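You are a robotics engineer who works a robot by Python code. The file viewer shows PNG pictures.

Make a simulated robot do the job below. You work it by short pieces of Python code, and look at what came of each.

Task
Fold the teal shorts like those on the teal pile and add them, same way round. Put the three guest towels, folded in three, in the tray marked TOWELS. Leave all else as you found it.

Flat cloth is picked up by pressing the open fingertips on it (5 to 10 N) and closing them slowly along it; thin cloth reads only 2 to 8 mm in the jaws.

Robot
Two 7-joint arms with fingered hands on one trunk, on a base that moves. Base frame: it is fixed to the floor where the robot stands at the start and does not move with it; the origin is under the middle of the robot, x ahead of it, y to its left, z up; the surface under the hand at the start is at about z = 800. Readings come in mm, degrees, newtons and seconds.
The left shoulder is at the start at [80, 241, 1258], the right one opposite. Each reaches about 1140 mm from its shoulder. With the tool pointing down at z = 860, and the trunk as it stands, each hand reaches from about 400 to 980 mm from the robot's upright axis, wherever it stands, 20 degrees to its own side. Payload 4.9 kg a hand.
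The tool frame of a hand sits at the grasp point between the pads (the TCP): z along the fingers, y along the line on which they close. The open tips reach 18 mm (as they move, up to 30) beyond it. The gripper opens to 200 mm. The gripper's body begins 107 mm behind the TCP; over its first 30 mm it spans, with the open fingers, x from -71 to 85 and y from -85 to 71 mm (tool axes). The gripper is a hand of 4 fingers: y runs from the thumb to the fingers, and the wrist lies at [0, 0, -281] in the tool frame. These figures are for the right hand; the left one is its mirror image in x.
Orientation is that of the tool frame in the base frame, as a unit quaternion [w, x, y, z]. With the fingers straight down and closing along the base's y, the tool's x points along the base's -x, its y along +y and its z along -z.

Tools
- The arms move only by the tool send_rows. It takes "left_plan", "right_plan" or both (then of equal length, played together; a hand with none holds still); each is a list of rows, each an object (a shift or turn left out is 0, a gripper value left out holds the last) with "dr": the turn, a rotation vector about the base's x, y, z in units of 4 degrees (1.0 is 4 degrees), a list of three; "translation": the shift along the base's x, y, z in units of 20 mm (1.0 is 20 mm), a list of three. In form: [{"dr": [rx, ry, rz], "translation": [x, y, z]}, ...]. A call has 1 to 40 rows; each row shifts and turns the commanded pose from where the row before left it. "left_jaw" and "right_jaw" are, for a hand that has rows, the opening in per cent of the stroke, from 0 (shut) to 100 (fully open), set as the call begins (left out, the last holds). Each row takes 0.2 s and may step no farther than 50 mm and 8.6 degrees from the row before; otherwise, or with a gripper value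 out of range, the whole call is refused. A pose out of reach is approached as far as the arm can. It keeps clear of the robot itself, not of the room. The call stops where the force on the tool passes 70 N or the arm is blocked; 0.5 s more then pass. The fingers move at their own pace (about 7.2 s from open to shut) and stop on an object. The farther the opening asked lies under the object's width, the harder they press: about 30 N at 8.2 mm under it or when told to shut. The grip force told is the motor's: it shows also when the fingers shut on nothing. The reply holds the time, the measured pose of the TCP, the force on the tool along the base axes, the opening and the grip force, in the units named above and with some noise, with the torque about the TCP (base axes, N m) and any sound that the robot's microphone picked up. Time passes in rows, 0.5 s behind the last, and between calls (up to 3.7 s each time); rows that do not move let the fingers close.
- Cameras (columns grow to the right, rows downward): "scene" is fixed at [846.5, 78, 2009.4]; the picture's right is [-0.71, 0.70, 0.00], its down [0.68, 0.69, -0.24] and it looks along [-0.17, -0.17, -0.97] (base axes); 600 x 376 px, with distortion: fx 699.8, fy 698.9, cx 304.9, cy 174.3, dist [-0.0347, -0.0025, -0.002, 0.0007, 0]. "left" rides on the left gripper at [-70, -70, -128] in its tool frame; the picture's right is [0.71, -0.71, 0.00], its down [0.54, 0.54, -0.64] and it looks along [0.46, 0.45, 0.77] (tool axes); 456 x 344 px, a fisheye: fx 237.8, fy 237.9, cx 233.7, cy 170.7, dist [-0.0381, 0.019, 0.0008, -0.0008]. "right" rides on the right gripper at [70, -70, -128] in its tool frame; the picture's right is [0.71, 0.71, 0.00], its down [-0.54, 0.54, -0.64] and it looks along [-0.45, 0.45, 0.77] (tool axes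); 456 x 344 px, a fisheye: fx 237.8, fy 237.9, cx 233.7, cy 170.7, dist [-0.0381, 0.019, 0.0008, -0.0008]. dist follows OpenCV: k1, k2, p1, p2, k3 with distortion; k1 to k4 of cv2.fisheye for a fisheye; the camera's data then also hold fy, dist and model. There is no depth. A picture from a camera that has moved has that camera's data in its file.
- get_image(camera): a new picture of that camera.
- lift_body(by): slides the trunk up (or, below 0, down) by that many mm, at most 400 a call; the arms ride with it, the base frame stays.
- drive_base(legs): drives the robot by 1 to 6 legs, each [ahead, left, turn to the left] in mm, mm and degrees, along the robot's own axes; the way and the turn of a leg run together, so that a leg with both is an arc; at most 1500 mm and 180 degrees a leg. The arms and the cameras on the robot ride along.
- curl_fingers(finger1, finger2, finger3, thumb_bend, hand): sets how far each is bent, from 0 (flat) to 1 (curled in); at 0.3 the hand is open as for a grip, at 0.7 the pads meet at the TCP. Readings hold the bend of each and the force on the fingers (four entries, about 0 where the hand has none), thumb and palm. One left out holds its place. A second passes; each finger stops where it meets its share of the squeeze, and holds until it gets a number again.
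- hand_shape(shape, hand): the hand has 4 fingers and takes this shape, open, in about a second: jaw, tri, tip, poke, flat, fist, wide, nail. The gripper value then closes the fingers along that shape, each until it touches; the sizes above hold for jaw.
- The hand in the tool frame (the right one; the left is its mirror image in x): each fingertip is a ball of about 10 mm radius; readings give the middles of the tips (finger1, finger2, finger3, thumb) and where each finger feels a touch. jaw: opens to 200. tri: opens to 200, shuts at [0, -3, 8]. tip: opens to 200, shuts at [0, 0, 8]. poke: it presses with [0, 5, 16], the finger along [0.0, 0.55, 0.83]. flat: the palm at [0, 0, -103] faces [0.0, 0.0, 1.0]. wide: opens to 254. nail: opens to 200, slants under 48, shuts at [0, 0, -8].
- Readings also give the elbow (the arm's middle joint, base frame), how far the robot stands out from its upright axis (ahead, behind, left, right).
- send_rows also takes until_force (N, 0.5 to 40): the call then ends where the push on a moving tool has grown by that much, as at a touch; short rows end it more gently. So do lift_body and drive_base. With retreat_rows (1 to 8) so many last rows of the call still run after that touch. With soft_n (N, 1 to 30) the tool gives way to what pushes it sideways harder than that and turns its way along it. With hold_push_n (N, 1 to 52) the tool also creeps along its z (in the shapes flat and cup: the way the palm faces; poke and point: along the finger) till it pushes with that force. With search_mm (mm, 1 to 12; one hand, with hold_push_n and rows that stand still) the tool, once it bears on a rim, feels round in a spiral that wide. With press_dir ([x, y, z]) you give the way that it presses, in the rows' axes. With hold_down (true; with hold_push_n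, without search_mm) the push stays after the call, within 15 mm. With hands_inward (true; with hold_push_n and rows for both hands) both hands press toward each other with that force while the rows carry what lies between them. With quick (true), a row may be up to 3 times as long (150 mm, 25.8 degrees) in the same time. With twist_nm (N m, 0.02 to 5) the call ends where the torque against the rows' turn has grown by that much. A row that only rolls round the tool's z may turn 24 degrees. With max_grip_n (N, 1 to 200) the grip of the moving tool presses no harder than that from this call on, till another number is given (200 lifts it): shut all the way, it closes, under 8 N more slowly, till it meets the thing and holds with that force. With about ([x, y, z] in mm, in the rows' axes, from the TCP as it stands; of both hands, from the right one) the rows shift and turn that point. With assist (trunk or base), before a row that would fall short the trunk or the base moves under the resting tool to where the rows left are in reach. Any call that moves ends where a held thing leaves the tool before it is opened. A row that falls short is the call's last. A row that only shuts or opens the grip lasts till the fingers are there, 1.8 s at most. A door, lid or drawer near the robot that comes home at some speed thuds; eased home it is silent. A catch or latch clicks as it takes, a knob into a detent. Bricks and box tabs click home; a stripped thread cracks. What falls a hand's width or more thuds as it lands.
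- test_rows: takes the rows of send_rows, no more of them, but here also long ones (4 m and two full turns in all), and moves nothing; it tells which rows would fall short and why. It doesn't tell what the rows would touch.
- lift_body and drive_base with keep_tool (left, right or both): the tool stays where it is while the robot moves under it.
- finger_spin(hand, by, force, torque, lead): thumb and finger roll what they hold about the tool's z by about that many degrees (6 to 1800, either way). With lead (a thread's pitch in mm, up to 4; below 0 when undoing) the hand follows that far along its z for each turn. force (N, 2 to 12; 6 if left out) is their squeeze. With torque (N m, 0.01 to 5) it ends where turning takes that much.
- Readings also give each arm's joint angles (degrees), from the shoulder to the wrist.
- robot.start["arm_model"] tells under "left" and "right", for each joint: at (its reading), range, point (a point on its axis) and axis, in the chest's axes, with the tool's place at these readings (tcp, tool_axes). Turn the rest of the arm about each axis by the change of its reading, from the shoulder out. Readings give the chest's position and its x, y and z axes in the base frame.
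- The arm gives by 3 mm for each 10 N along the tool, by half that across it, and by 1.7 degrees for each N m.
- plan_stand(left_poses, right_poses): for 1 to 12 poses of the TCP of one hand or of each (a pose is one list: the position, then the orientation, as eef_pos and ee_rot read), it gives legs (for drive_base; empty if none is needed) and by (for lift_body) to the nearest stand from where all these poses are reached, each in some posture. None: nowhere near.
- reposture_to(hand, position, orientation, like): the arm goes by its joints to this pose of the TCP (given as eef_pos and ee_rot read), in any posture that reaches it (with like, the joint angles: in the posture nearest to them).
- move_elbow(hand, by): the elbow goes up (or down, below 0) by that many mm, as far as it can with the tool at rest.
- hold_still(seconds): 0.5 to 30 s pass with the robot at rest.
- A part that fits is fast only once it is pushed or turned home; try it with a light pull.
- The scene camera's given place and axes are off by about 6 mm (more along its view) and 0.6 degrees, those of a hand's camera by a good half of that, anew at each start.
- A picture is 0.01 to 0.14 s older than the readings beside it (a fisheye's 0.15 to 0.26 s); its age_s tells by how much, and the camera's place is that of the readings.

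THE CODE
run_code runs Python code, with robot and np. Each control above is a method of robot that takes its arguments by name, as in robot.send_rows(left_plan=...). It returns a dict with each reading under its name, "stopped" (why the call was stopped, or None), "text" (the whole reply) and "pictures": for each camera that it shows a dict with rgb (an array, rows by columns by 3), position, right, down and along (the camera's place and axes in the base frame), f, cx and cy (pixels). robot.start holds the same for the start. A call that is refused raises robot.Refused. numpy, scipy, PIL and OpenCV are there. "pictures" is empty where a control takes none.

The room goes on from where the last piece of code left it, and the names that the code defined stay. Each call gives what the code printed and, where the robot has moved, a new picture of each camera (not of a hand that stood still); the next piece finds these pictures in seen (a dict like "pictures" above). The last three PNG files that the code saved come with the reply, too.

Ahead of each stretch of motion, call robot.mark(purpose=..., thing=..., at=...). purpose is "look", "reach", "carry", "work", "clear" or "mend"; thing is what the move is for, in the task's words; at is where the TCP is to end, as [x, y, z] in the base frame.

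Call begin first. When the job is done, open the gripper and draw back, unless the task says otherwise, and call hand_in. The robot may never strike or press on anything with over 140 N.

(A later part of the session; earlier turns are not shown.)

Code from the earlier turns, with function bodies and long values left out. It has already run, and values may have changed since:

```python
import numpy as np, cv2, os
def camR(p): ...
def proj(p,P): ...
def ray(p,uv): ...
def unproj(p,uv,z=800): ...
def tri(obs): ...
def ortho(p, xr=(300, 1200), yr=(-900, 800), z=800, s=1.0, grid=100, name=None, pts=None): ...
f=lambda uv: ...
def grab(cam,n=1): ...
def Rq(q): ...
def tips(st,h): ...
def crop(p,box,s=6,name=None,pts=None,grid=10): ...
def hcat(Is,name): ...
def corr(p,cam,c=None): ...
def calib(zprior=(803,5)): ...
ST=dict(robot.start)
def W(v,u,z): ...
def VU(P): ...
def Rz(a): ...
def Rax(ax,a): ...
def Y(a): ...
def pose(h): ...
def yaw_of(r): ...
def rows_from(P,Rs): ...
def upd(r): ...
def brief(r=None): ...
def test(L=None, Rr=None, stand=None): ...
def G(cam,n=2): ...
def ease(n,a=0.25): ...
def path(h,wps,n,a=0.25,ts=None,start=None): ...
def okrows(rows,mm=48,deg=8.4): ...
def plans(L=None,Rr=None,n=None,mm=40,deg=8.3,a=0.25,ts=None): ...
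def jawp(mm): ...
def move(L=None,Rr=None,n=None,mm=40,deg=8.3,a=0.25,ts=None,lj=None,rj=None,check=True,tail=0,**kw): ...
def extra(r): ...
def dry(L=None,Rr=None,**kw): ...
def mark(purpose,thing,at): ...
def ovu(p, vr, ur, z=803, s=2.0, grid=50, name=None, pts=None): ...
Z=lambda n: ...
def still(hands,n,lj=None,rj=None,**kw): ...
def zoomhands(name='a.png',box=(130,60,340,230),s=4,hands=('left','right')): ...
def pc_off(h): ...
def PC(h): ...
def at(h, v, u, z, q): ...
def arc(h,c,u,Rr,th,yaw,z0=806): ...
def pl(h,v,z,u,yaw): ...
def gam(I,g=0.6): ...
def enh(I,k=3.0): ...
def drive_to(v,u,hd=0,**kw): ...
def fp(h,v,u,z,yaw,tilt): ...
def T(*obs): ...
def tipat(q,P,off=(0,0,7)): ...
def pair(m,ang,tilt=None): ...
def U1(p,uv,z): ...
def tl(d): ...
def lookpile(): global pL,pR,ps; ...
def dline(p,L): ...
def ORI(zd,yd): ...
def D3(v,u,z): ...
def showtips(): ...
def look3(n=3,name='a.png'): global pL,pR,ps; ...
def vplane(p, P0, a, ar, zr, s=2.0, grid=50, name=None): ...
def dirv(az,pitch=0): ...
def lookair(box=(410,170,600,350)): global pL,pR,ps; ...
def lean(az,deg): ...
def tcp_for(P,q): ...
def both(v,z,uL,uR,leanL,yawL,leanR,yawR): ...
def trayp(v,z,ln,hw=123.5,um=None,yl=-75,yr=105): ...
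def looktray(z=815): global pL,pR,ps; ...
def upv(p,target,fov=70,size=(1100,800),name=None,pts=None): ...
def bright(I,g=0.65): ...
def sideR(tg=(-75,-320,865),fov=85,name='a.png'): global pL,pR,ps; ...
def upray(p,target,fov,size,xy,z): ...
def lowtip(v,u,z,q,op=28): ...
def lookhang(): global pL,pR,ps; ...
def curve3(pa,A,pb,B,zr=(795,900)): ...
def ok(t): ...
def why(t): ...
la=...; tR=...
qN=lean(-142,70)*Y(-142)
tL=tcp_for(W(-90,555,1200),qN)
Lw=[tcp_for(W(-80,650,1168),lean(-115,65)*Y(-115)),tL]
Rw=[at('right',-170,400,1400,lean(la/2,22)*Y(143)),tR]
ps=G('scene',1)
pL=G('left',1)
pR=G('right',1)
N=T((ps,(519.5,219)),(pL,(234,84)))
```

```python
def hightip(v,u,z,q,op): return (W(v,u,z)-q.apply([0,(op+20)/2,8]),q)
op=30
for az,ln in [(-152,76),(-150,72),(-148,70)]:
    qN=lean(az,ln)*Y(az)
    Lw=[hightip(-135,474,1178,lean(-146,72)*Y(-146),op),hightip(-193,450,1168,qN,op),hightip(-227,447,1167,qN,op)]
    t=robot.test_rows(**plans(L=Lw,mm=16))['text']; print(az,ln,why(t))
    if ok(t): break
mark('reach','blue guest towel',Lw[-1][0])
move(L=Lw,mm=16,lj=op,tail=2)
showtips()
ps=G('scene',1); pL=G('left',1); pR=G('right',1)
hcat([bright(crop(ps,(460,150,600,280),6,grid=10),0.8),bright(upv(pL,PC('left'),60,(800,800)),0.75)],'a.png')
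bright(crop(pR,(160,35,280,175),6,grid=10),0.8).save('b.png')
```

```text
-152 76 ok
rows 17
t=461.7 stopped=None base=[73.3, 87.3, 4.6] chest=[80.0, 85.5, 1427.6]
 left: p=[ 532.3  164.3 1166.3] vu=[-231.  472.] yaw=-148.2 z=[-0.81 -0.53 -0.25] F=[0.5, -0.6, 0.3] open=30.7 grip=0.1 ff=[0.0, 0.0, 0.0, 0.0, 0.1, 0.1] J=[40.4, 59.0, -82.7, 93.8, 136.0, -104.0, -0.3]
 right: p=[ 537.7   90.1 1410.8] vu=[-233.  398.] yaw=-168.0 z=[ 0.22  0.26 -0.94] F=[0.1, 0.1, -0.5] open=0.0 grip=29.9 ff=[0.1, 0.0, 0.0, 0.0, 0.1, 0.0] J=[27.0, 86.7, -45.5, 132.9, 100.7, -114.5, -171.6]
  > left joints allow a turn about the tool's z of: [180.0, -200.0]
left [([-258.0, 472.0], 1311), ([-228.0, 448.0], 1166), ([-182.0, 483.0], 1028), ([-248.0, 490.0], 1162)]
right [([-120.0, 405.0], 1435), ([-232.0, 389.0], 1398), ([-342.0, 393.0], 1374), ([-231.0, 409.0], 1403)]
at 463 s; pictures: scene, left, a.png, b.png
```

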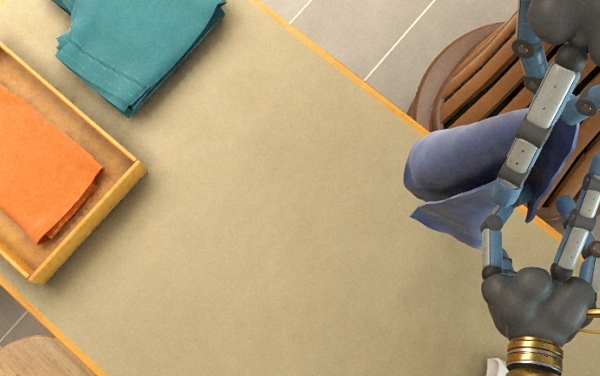

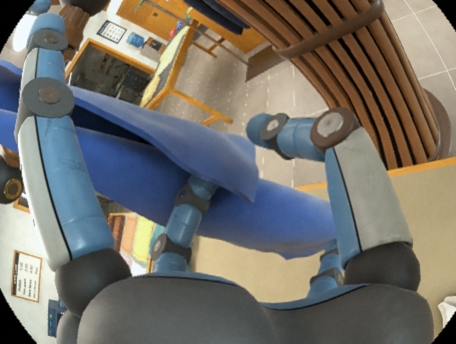

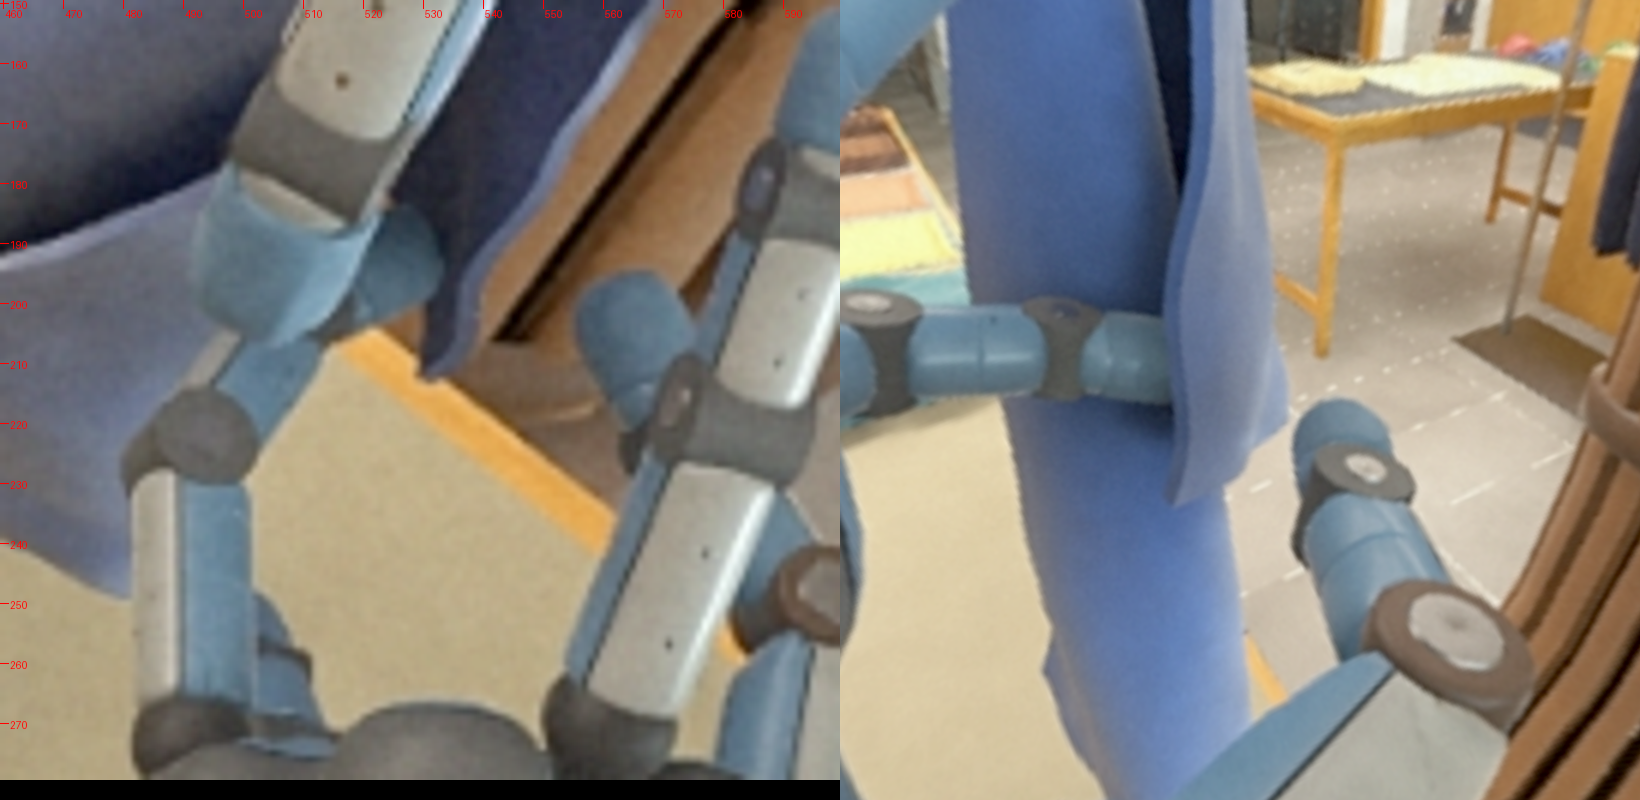

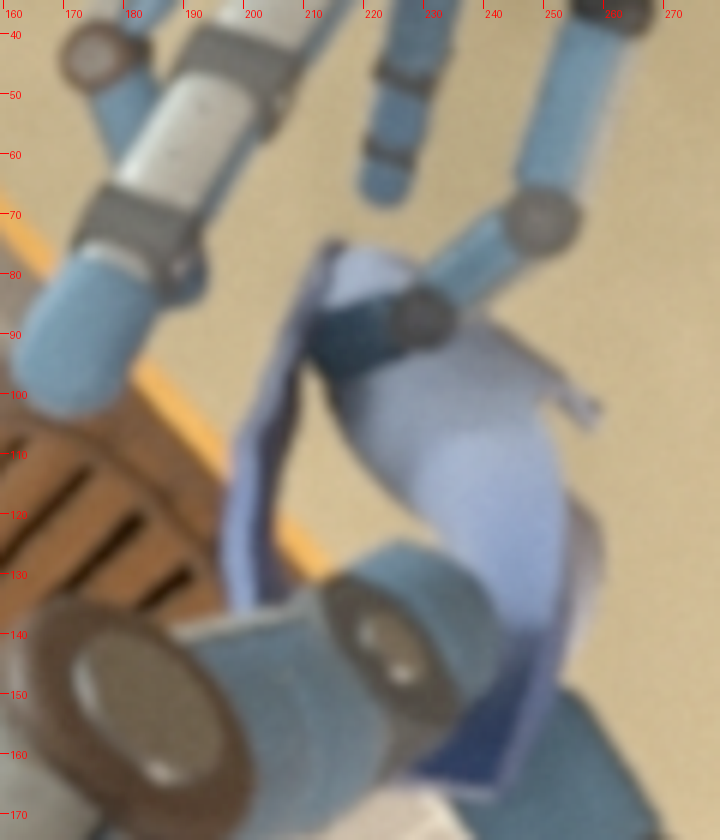

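```python
qN2=lean(-156,76)*Y(-156)
Lw=[tcp_for(W(-247,465,1165),qN2),tcp_for(W(-246,462,1165),qN2)]
pl_=plans(L=Lw,n=5,a=0.05)
move(L=Lw,n=4,a=0.05,lj=0,tail=5)
showtips()
ps=G('scene',1); pL=G('left',1); pR=G('right',1)
hcat([bright(crop(ps,(460,150,600,280),6,grid=10),0.8),bright(upv(pL,PC('left'),60,(800,800)),0.75)],'a.png')
```

```text
rows 9
t=471.0 stopped=None base=[73.3, 87.3, 4.6] chest=[80.0, 85.5, 1427.6]
 left: p=[ 524.9  157.3 1167. ] vu=[-239.  466.] yaw=-152.0 z=[-0.85 -0.47 -0.24] F=[0.3, 1.3, 2.1] open=0.0 grip=29.7 ff=[0.0, 0.0, 0.0, 0.1, 0.1, 0.1] J=[38.0, 59.0, -82.6, 93.0, 136.7, -105.9, -1.0]
 right: p=[ 537.6   90.  1410.9] vu=[-233.  397.] yaw=-168.0 z=[ 0.22  0.26 -0.94] F=[-0.1, 0.2, -0.6] open=0.0 grip=30.3 ff=[0.0, 0.1, 0.0, 0.0, 0.0, 0.0] J=[27.0, 86.7, -45.5, 132.9, 100.7, -114.5, -171.6]
  > left joints allow a turn about the tool's z of: [180.0, -200.0]
left [([-274.0, 462.0], 1279), ([-247.0, 454.0], 1166), ([-214.0, 465.0], 1052), ([-253.0, 472.0], 1163)]
right [([-120.0, 405.0], 1435), ([-233.0, 389.0], 1398), ([-342.0, 393.0], 1374), ([-231.0, 409.0], 1403)]
at 473 s; pictures: scene, left, a.png
```

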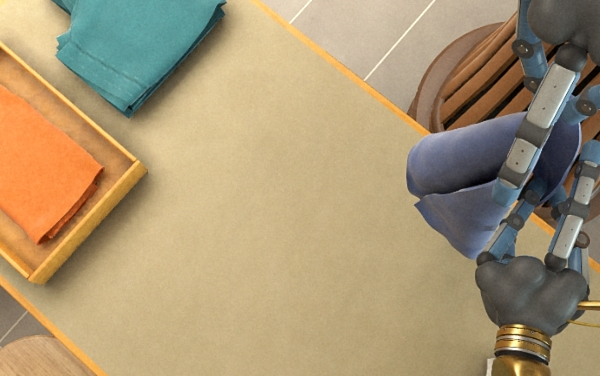

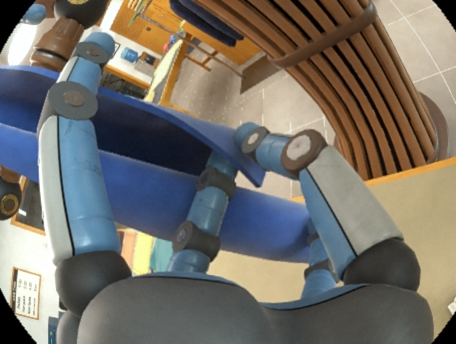

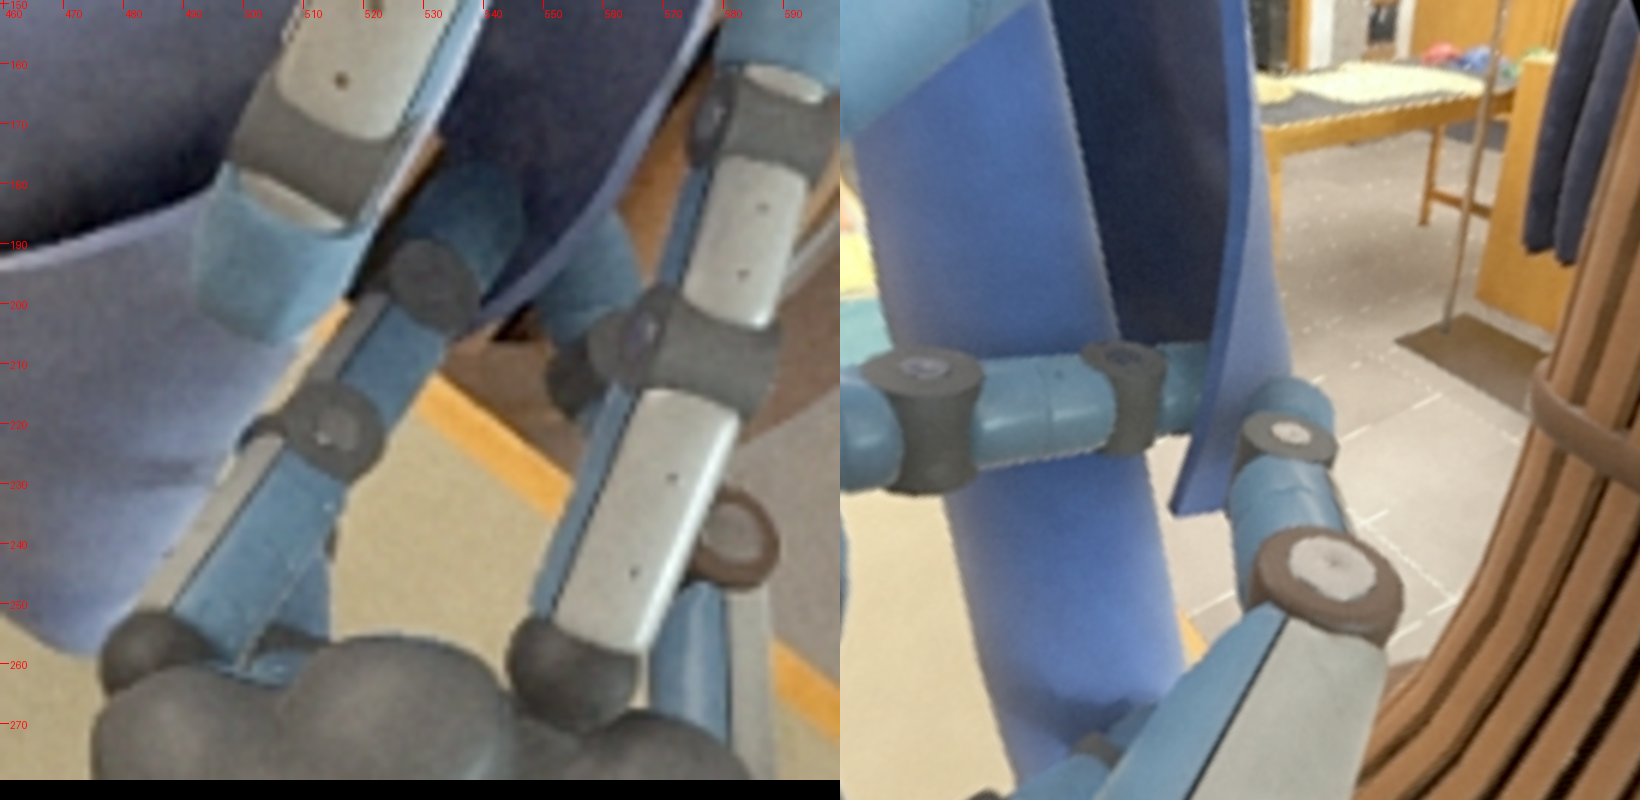

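```python
def segs(h,p,q):
    t=np.array(ST[h+'_fingertips']); out=[]
    for k in (0,2):
        sg=np.sign(t[k][0]); out.append(np.linspace(t[k],[sg*58,0,-108],8))
    for k in (1,3):
        sg=np.sign(t[k][1]); out.append(np.linspace(t[k],[0,sg*45,-47],4)); out.append(np.linspace([0,sg*45,-47],[0,sg*45,-108],4))
    cx=70 if h=='right' else -70
    out.append(np.array([[cx,-70,-128],[cx*0.7,-50,-150]],float))
    out.append(np.array([[60*np.cos(a_),60*np.sin(a_),z_] for a_ in np.arange(0,6.28,0.6) for z_ in (-120,-150)]))
    return p+q.apply(np.vstack(out))
def clear(Lw,Rw):
    o=[]
    for (pl0,ql0),(pr0,qr0) in zip(Lw,Rw):
        A_=segs('left',pl0,ql0); B_=segs('right',pr0,qr0); o.append(round(np.linalg.norm(A_[:,None]-B_[None],axis=2).min()))
    return o
PR0=np.r_[VU(PC('right')),PC('right')[2]]; PL0=np.r_[VU(PC('left')),PC('left')[2]]; print(PR0,PL0,np.linalg.norm(PR0-PL0))
# s: right pinch, theta, azimuth, radius, left (lean az, lean, yaw), right (lean az, lean, yaw)
tab=[((-215,380,1400),24,100,242,(-130,68,-130),(42,20,175)),
     ((-175,335,1400),36,95,242,(-102,57,-104),(38,21,155)),
     ((-120,285,1396),50,92,243,(-78,45,-84),(30,23,135)),
     ((-55,235,1385),64,90,244,(-55,35,-76),(20,26,118)),
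     ((20,188,1365),78,90,245,(-25,32,-75),(10,30,108)),
     ((100,152,1342),90,90,246,(0,35,-75),(0,35,105))]
Lw=[];Rw=[]
for P_,th,az,r_,l_,rr in tab:
    P_=np.array(P_,float); d_=r_*np.array([np.sin(np.radians(th))*np.cos(np.radians(az)),np.sin(np.radians(th))*np.sin(np.radians(az)),-np.cos(np.radians(th))])
    Rw.append(at('right',*P_,lean(rr[0],rr[1])*Y(rr[2]))); Lw.append(at('left',*(P_+d_),lean(l_[0],l_[1])*Y(l_[2])))
print(clear(Lw,Rw))
dry(L=Lw,Rr=Rw,mm=32,deg=7)
uL,uR=398,152
lay=[(240,1322,43),(237,1288,43),(165,1236,41),(25,1098,38),(-115,962,34),(-205,880,30),(-246,838,26),(-254,829,25)]
B_=[both(v,z,uL,uR,ln,-75,ln,105) for v,z,ln in lay]
print(why(test(L=Lw+[b[0] for b in B_],Rr=Rw+[b[1] for b in B_])))
```

```text
[-231.8323775   398.76509106 1400.48257736] [-250.15722489  463.43267888 1164.42622383] 245.43899239079272
[120, 107, 93, 66, 41, 45]
34 every row is in reach
left fingertips at the last pose, as now bent (base frame): [[894.0, 10.0, 1359.0], [877.0, 123.0, 1347.0], [841.0, 232.0, 1336.0], [861.0, 118.0, 1337.0]]
right fingertips at the last pose, as now bent (base frame): [[916.0, -237.0, 1357.0], [883.0, -125.0, 1336.0], [864.0, -14.0, 1333.0], [900.0, -123.0, 1347.0]]
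ok
at 477 s; pictures: scene
```

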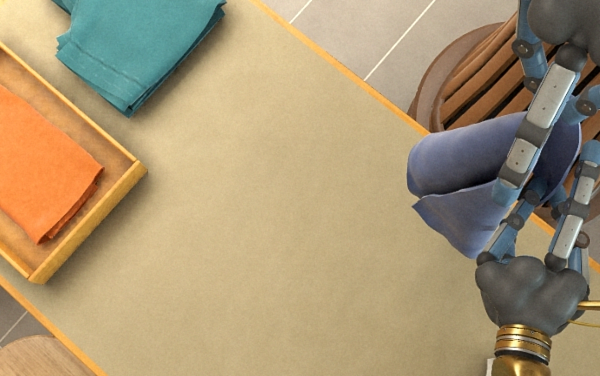

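```python
mark('work','blue guest towel',Lw[-1][0])
move(L=Lw,Rr=Rw,mm=32,deg=7,tail=3)
look3(1)
```

```text
rows 37
t=484.9 stopped=None base=[73.3, 87.3, 4.6] chest=[80.9, 83.5, 1427.4]
 left: p=[ 863.9  120.3 1352.4] vu=[ 95. 398.] yaw=-72.6 z=[ 0.57  0.05 -0.82] F=[-0.9, -2.2, -1.5] open=0.0 grip=30.3 ff=[0.0, 0.0, 0.0, 0.0, 0.1, 0.0] J=[22.5, 110.2, -88.6, 98.5, 75.4, -81.1, 90.0]
 right: p=[ 885.4 -126.  1350.2] vu=[ 94. 151.] yaw=107.1 z=[ 0.58  0.06 -0.82] F=[-0.8, -0.8, -1.9] open=0.0 grip=29.7 ff=[0.0, 0.0, 0.1, 0.0, 0.0, 0.0] J=[53.6, 89.9, -69.4, 109.4, 68.1, -88.0, -138.0]
  > left joints allow a turn about the tool's z of: [260.0, -100.0]
  > right joints allow a turn about the tool's z of: [330.0, -40.0]
at 486 s; pictures: scene, right, left, s.png, h.png
```

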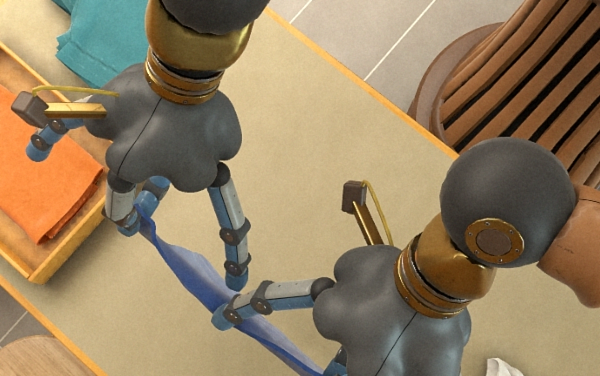

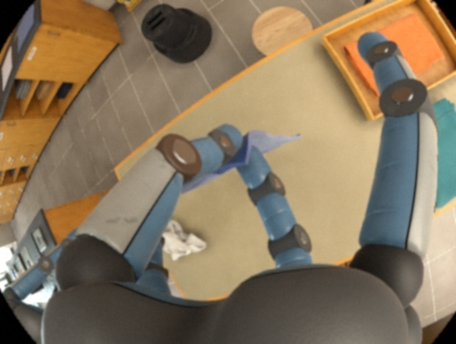

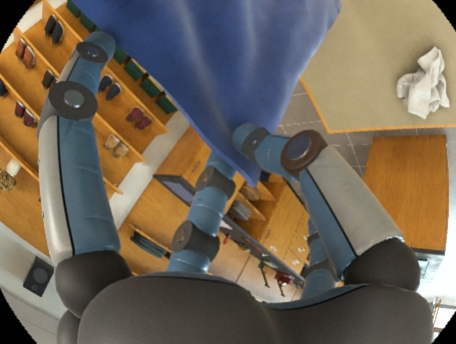

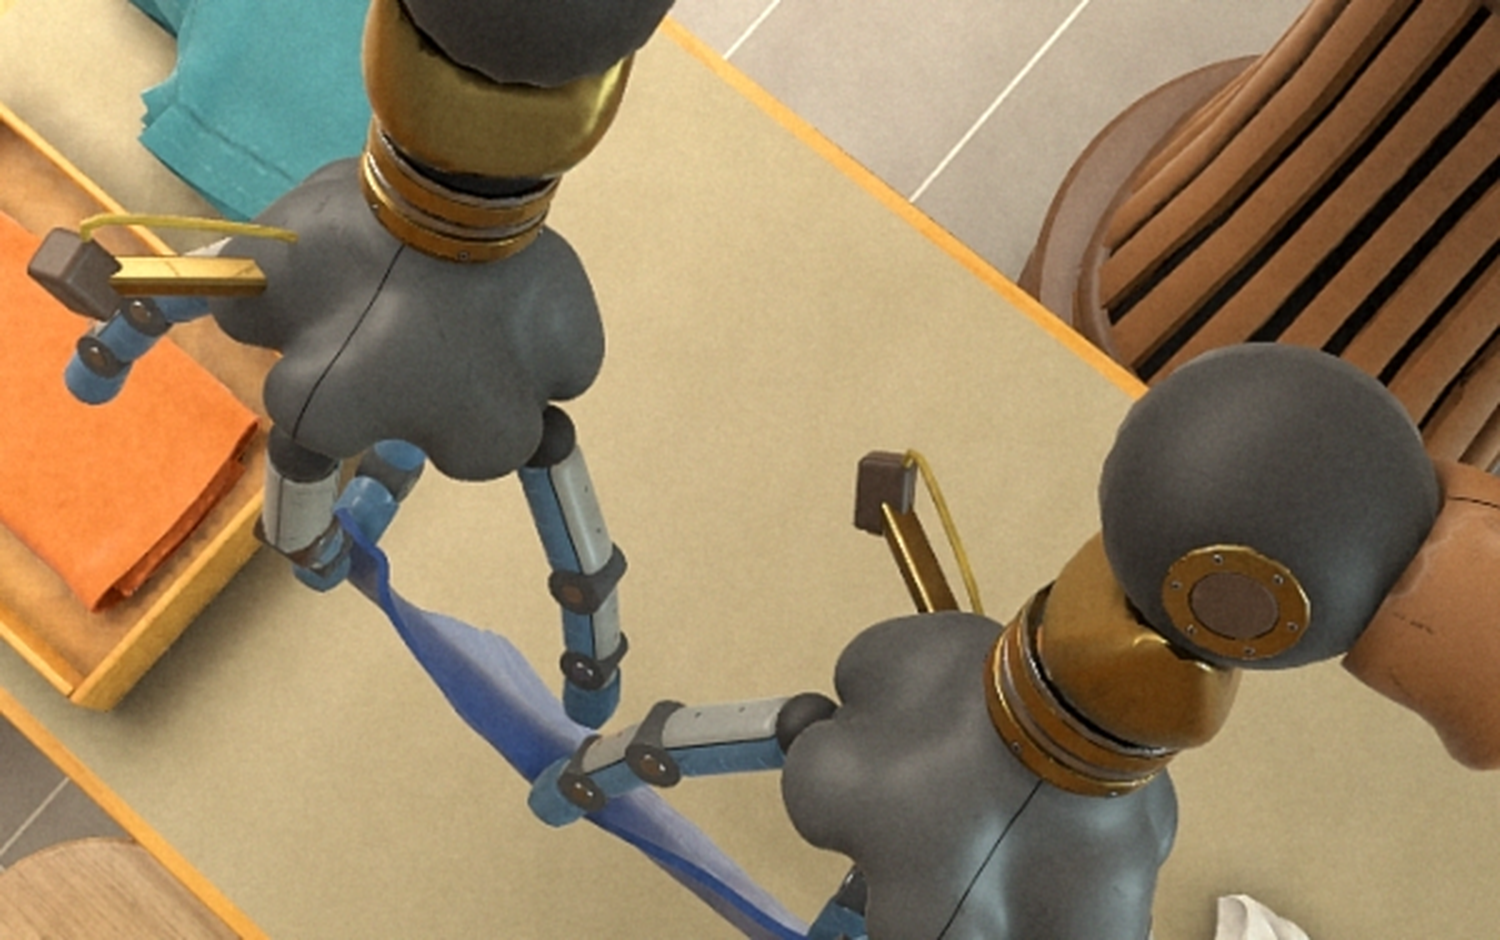

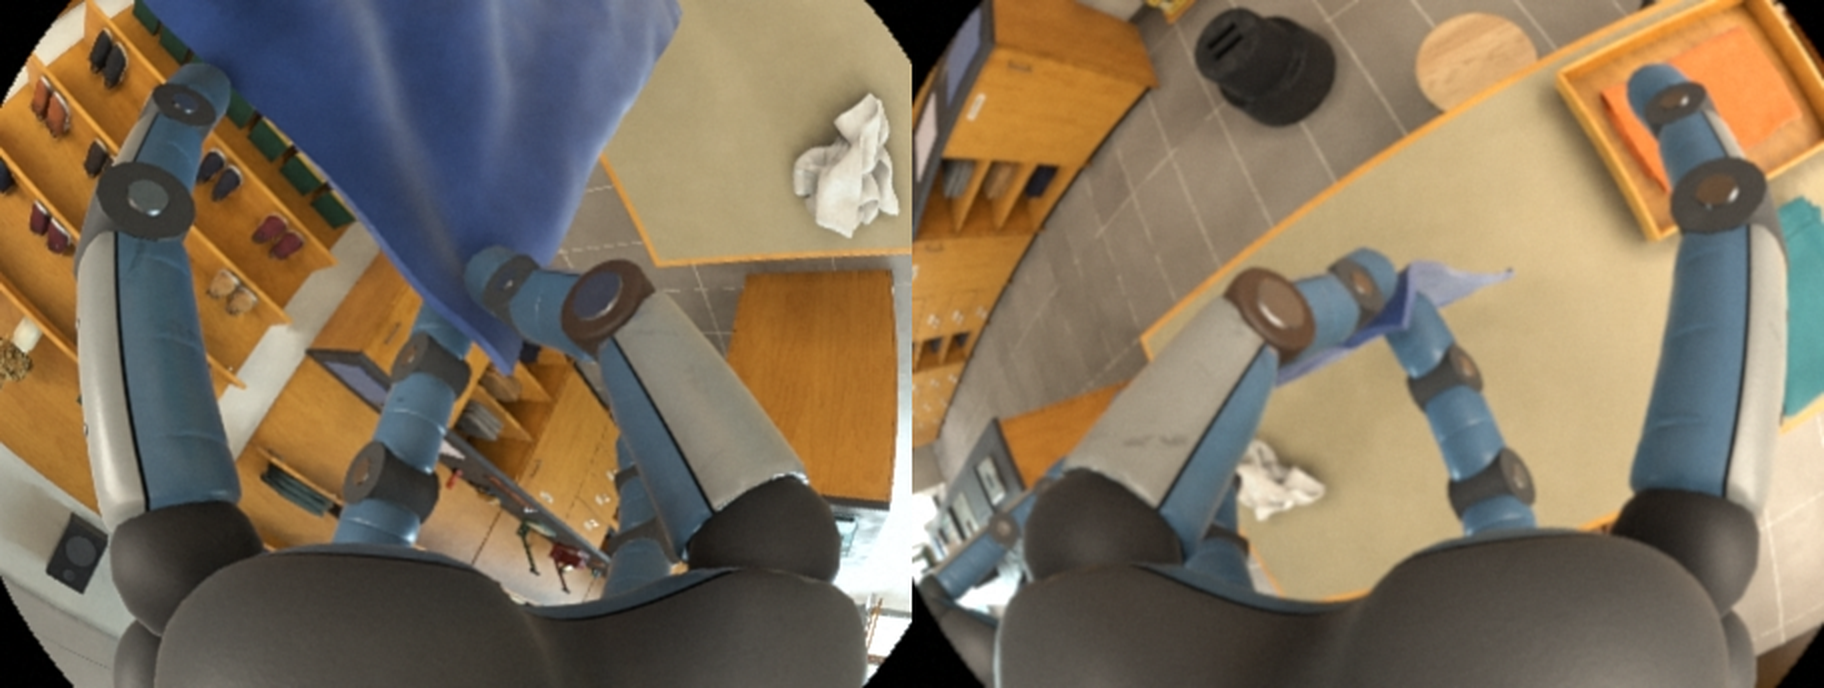

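```python
hcat([bright(crop(ps,(125,190,345,376),4,grid=10),0.8),bright(crop(pR,(230,105,320,175),9,grid=10),0.8)],'a.png')
for z in (830,850,870,890): X=U1(pR,(299,136),z); print(z,VU(X).round(),proj(ps,X).round(),proj(pL,X).round())
for z in (830,850,870,890): X=U1(pL,(340,5),z); print(z,VU(X).round(),proj(ps,X).round(),proj(pR,X).round())
```

```text
830 [ 97. 147.] [209. 265.] [ 281. -101.]
850 [ 96. 145.] [207. 263.] [ 277. -102.]
870 [ 96. 144.] [205. 261.] [ 274. -104.]
890 [ 96. 142.] [202. 259.] [ 270. -105.]
830 [121. 439.] [333. 392.] [212. 174.]
850 [116. 435.] [334. 389.] [211. 176.]
870 [111. 431.] [334. 386.] [210. 178.]
890 [106. 427.] [334. 382.] [209. 180.]
at 486 s; pictures: a.png
```

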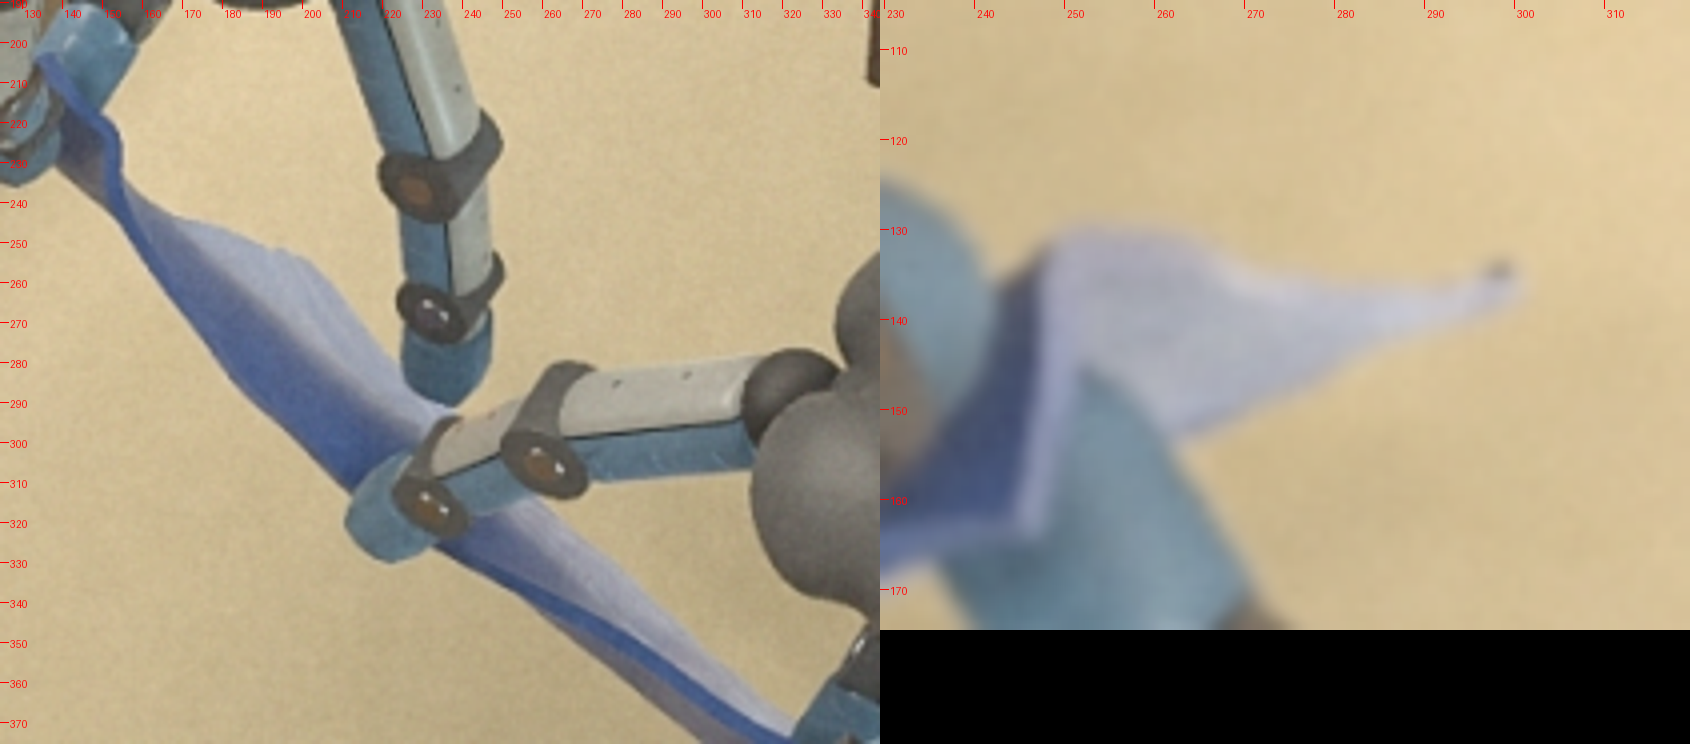

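```python
uL,uR=401,149
lay=[(195,1334,40),(240,1318,43),(237,1286,43),(165,1234,41),(25,1098,38),(-115,962,34),(-205,880,30),(-246,838,26),(-254,829,25)]
B_=[both(v,z,uL,uR,ln,-75,ln,105) for v,z,ln in lay]
mark('work','blue guest towel',B_[-1][0][0])
move(L=[b[0] for b in B_[:2]],Rr=[b[1] for b in B_[:2]],mm=24,tail=2)
move(L=[b[0] for b in B_[2:]],Rr=[b[1] for b in B_[2:]],mm=26)
look3(1)
ovu(ps,(-330,300),(60,500),z=806,s=1.8,name='a.png')
```

```text
rows 10
t=489.0 stopped=None base=[73.3, 87.3, 4.6] chest=[81.9, 83.6, 1426.5]
 left: p=[1002.   136.9 1328.1] vu=[234. 403.] yaw=-71.6 z=[ 0.68  0.06 -0.73] F=[-0.9, -0.6, -1.8] open=0.0 grip=30.1 ff=[0.0, 0.1, 0.0, 0.0, 0.0, 0.0] J=[16.9, 104.8, -94.1, 80.6, 64.9, -71.1, 81.0]
 right: p=[1024.8 -115.3 1325.5] vu=[234. 149.] yaw=108.6 z=[ 0.68  0.06 -0.73] F=[-1.2, -0.3, -0.2] open=0.0 grip=30.4 ff=[0.1, 0.1, 0.1, 0.0, 0.1, 0.0] J=[44.8, 87.9, -73.7, 90.9, 57.9, -75.2, -145.4]
  > left joints allow a turn about the tool's z of: [250.0, -180.0]
  > right joints allow a turn about the tool's z of: [360.0, -30.0]
rows 34
t=497.7 stopped=None base=[73.3, 87.3, 4.6] chest=[77.9, 82.8, 1427.9]
 left: p=[513.3  93.2 839.8] vu=[-257.  403.] yaw=-74.1 z=[ 0.42  0.04 -0.91] F=[-0.2, 0.4, 0.2] open=0.0 grip=30.0 ff=[0.0, 0.0, 0.0, 0.0, 0.1, 0.1] J=[16.2, 69.5, -128.7, 122.4, 28.4, -85.8, 134.6]
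 right: p=[ 534.7 -158.9  837.7] vu=[-258.  150.] yaw=105.8 z=[ 0.42  0.04 -0.91] F=[-0.4, -1.0, -0.3] open=0.0 grip=29.9 ff=[0.0, 0.0, 0.0, 0.0, 0.1, 0.0] J=[90.7, 61.7, -139.4, 134.2, 12.0, -70.1, -123.3]
  > left joints allow a turn about the tool's z of: [330.0, -100.0]
  > right joints allow a turn about the tool's z of: [310.0, -80.0]
at 498 s; pictures: scene, right, left, s.png, h.png, a.png
```

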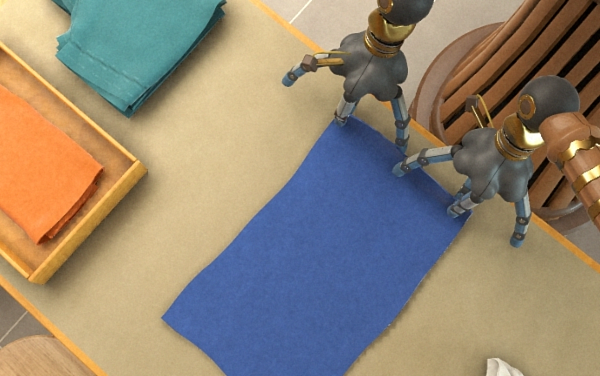

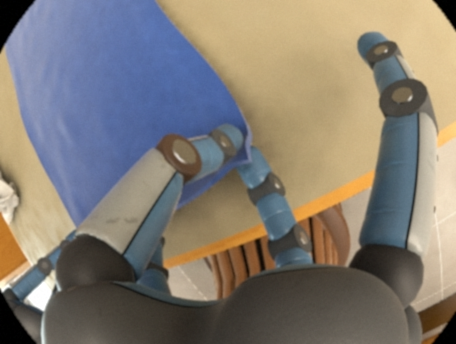

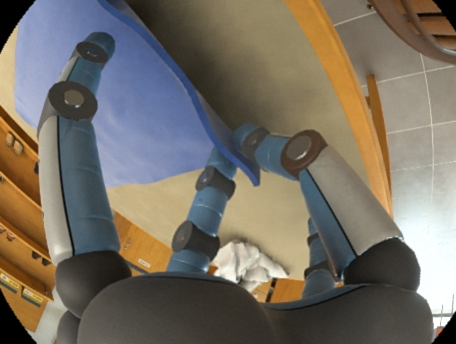

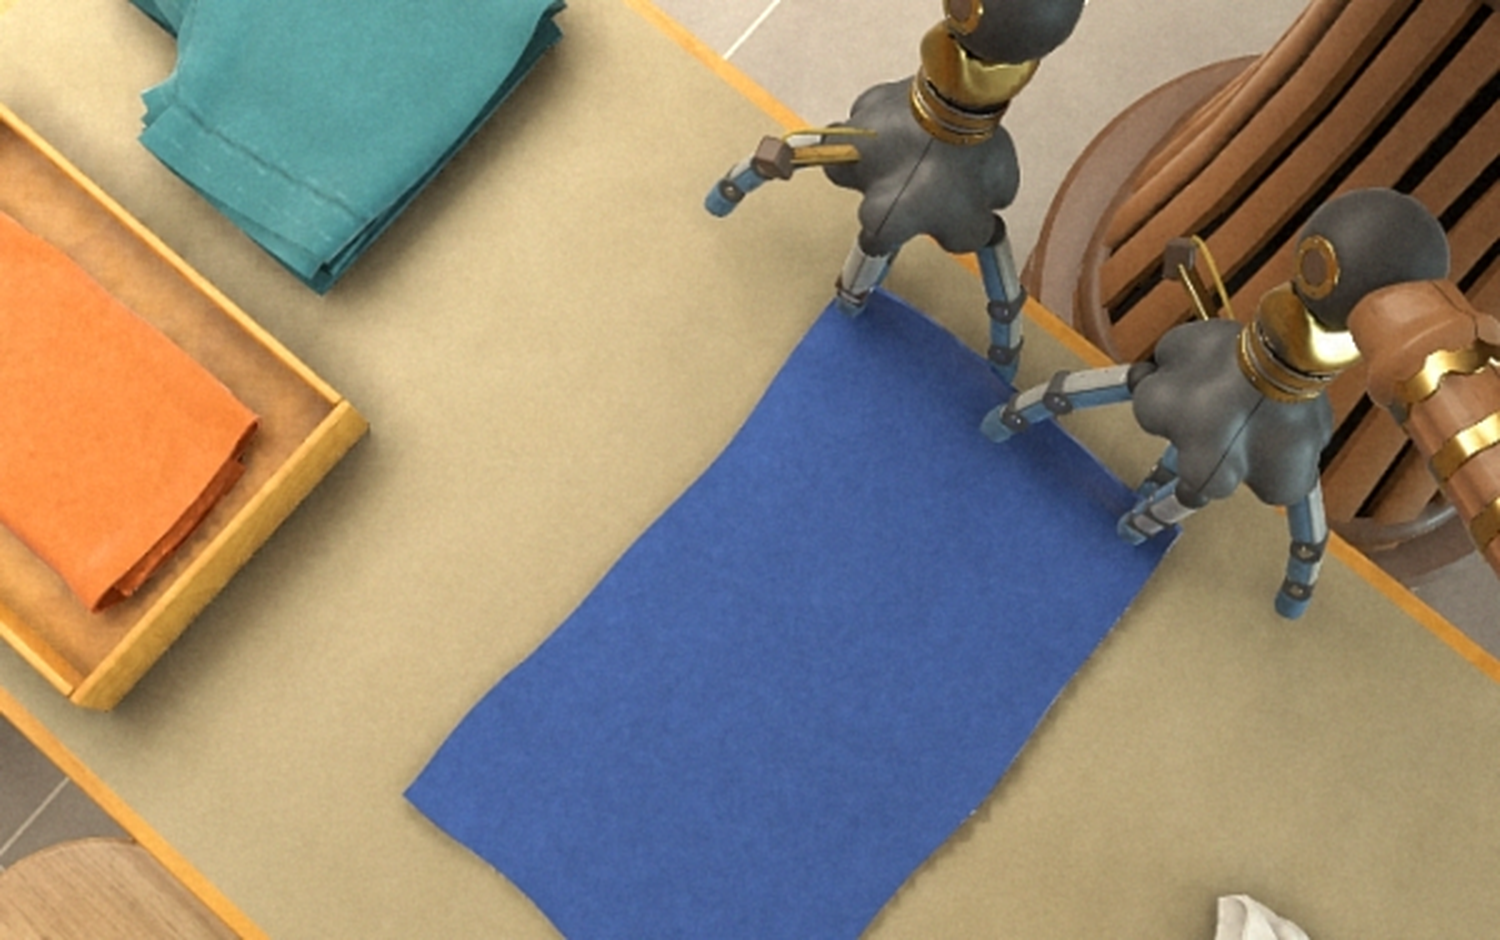

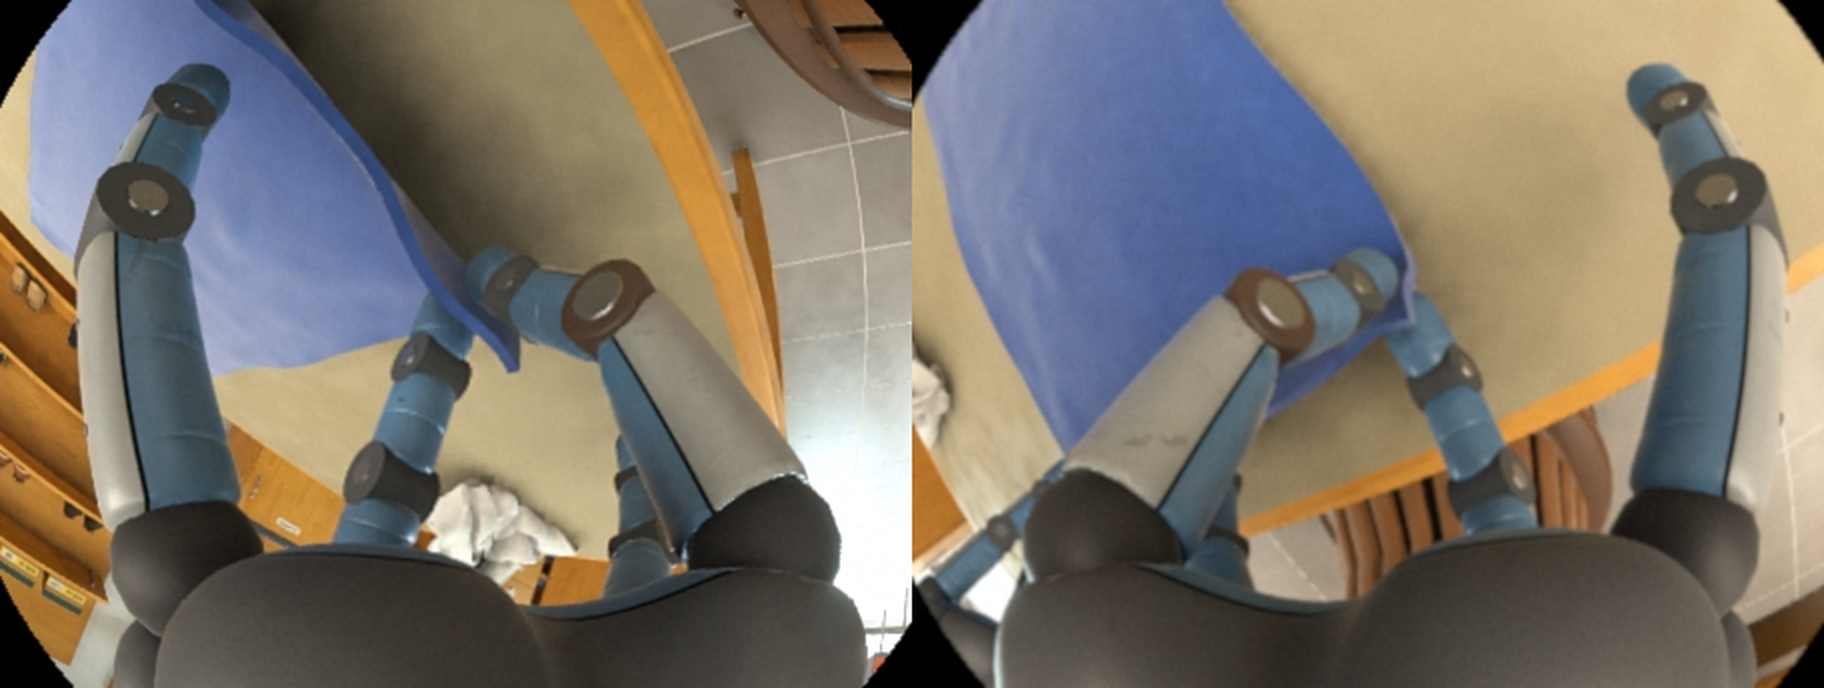

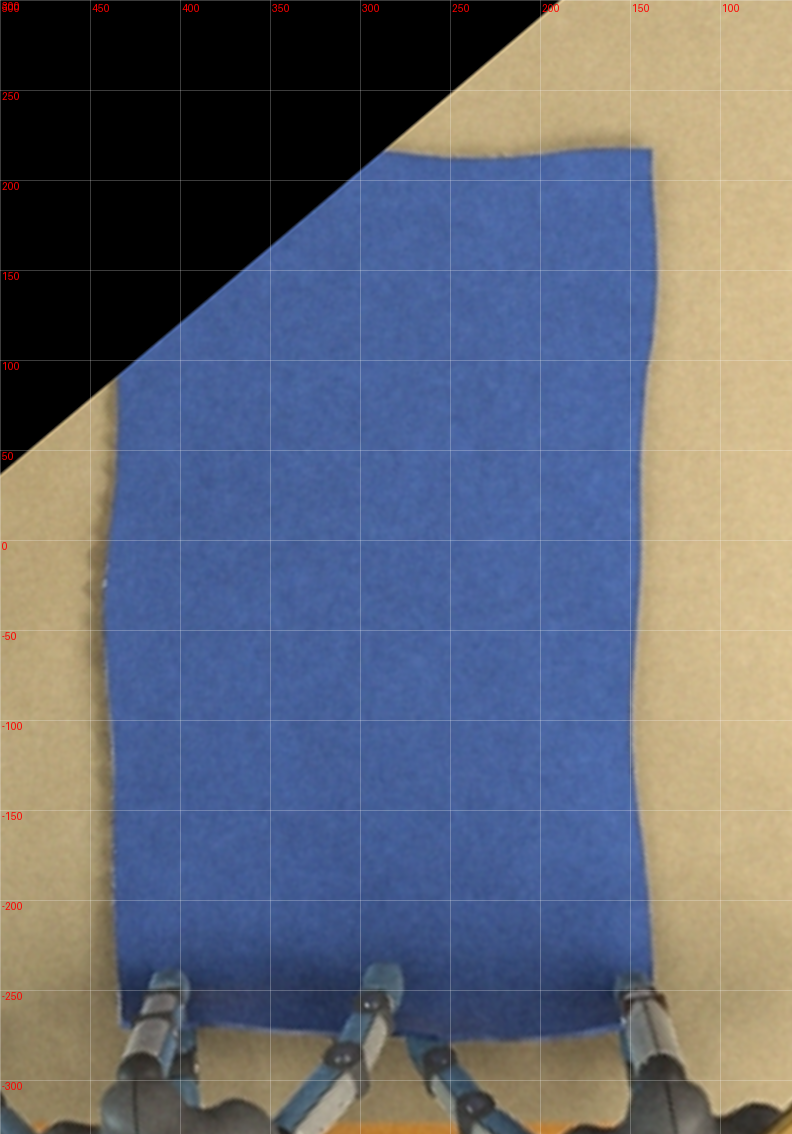

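```python
B_=[both(-262,830,uL,uR,24,-75,24,105),both(-268,834,uL,uR,22,-75,22,105)]
mark('clear','blue guest towel',B_[-1][0][0])
move(L=[b[0] for b in B_],Rr=[b[1] for b in B_],n=9,lj=48,rj=48,a=0.05)
B_=[both(-268,870,uL,uR,20,-75,20,105),both(-215,905,uL+8,uR+8,12,-75,12,105),both(-150,905,uL+14,uR+16,4,-75,4,105)]
mark('reach','blue guest towel',B_[-1][0][0])
move(L=[b[0] for b in B_],Rr=[b[1] for b in B_],mm=26)
look3(2)
hcat([ovu(ps,(-330,260),(90,490),z=806,s=1.8),ovu(pL,(-330,260),(90,490),z=806,s=1.8)],'a.png')
ovu(pR,(-330,260),(90,490),z=806,s=1.8,name='b.png')
```

```text
rows 9
t=500.1 stopped=None base=[73.3, 87.3, 4.6] chest=[77.8, 83.0, 1426.9]
 left: p=[499.9  91.4 846.1] vu=[-270.  402.] yaw=-74.2 z=[ 0.37  0.03 -0.93] F=[-1.3, -1.5, -1.6] open=48.5 grip=0.1 ff=[0.0, 0.0, 0.1, 0.0, 0.0, 0.0] J=[16.8, 69.8, -127.4, 123.8, 31.8, -85.1, 133.8]
 right: p=[ 521.5 -161.1  843. ] vu=[-271.  149.] yaw=105.5 z=[ 0.38  0.03 -0.93] F=[-0.2, 0.3, -0.6] open=48.5 grip=0.0 ff=[0.1, 0.0, 0.0, 0.0, 0.0, 0.0] J=[89.9, 63.0, -138.6, 135.6, 15.7, -72.2, -123.2]
  > left joints allow a turn about the tool's z of: [330.0, -100.0]
  > right joints allow a turn about the tool's z of: [310.0, -80.0]
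rows 9
t=502.4 stopped=None base=[73.3, 87.4, 4.6] chest=[79.8, 83.6, 1428.0]
 left: p=[617.4 114.1 913. ] vu=[-151.  414.] yaw=-75.1 z=[ 0.07  0.01 -1.  ] F=[-1.6, 0.4, 0.8] open=48.5 grip=0.1 ff=[0.0, 0.0, 0.0, 0.1, 0.0, 0.0] J=[23.5, 78.8, -112.6, 110.6, 66.3, -73.8, 103.8]
 right: p=[ 640.2 -133.8  912.9] vu=[-151.  165.] yaw=105.2 z=[ 0.06  0.01 -1.  ] F=[0.1, 0.0, -1.1] open=48.5 grip=0.1 ff=[0.0, 0.0, 0.0, 0.1, 0.1, 0.0] J=[66.4, 65.3, -107.9, 120.1, 56.6, -86.2, -132.4]
  > left joints allow a turn about the tool's z of: [280.0, -100.0]
  > right joints allow a turn about the tool's z of: [330.0, -60.0]
at 502 s; pictures: scene, right, left, h.png, a.png, b.png
```

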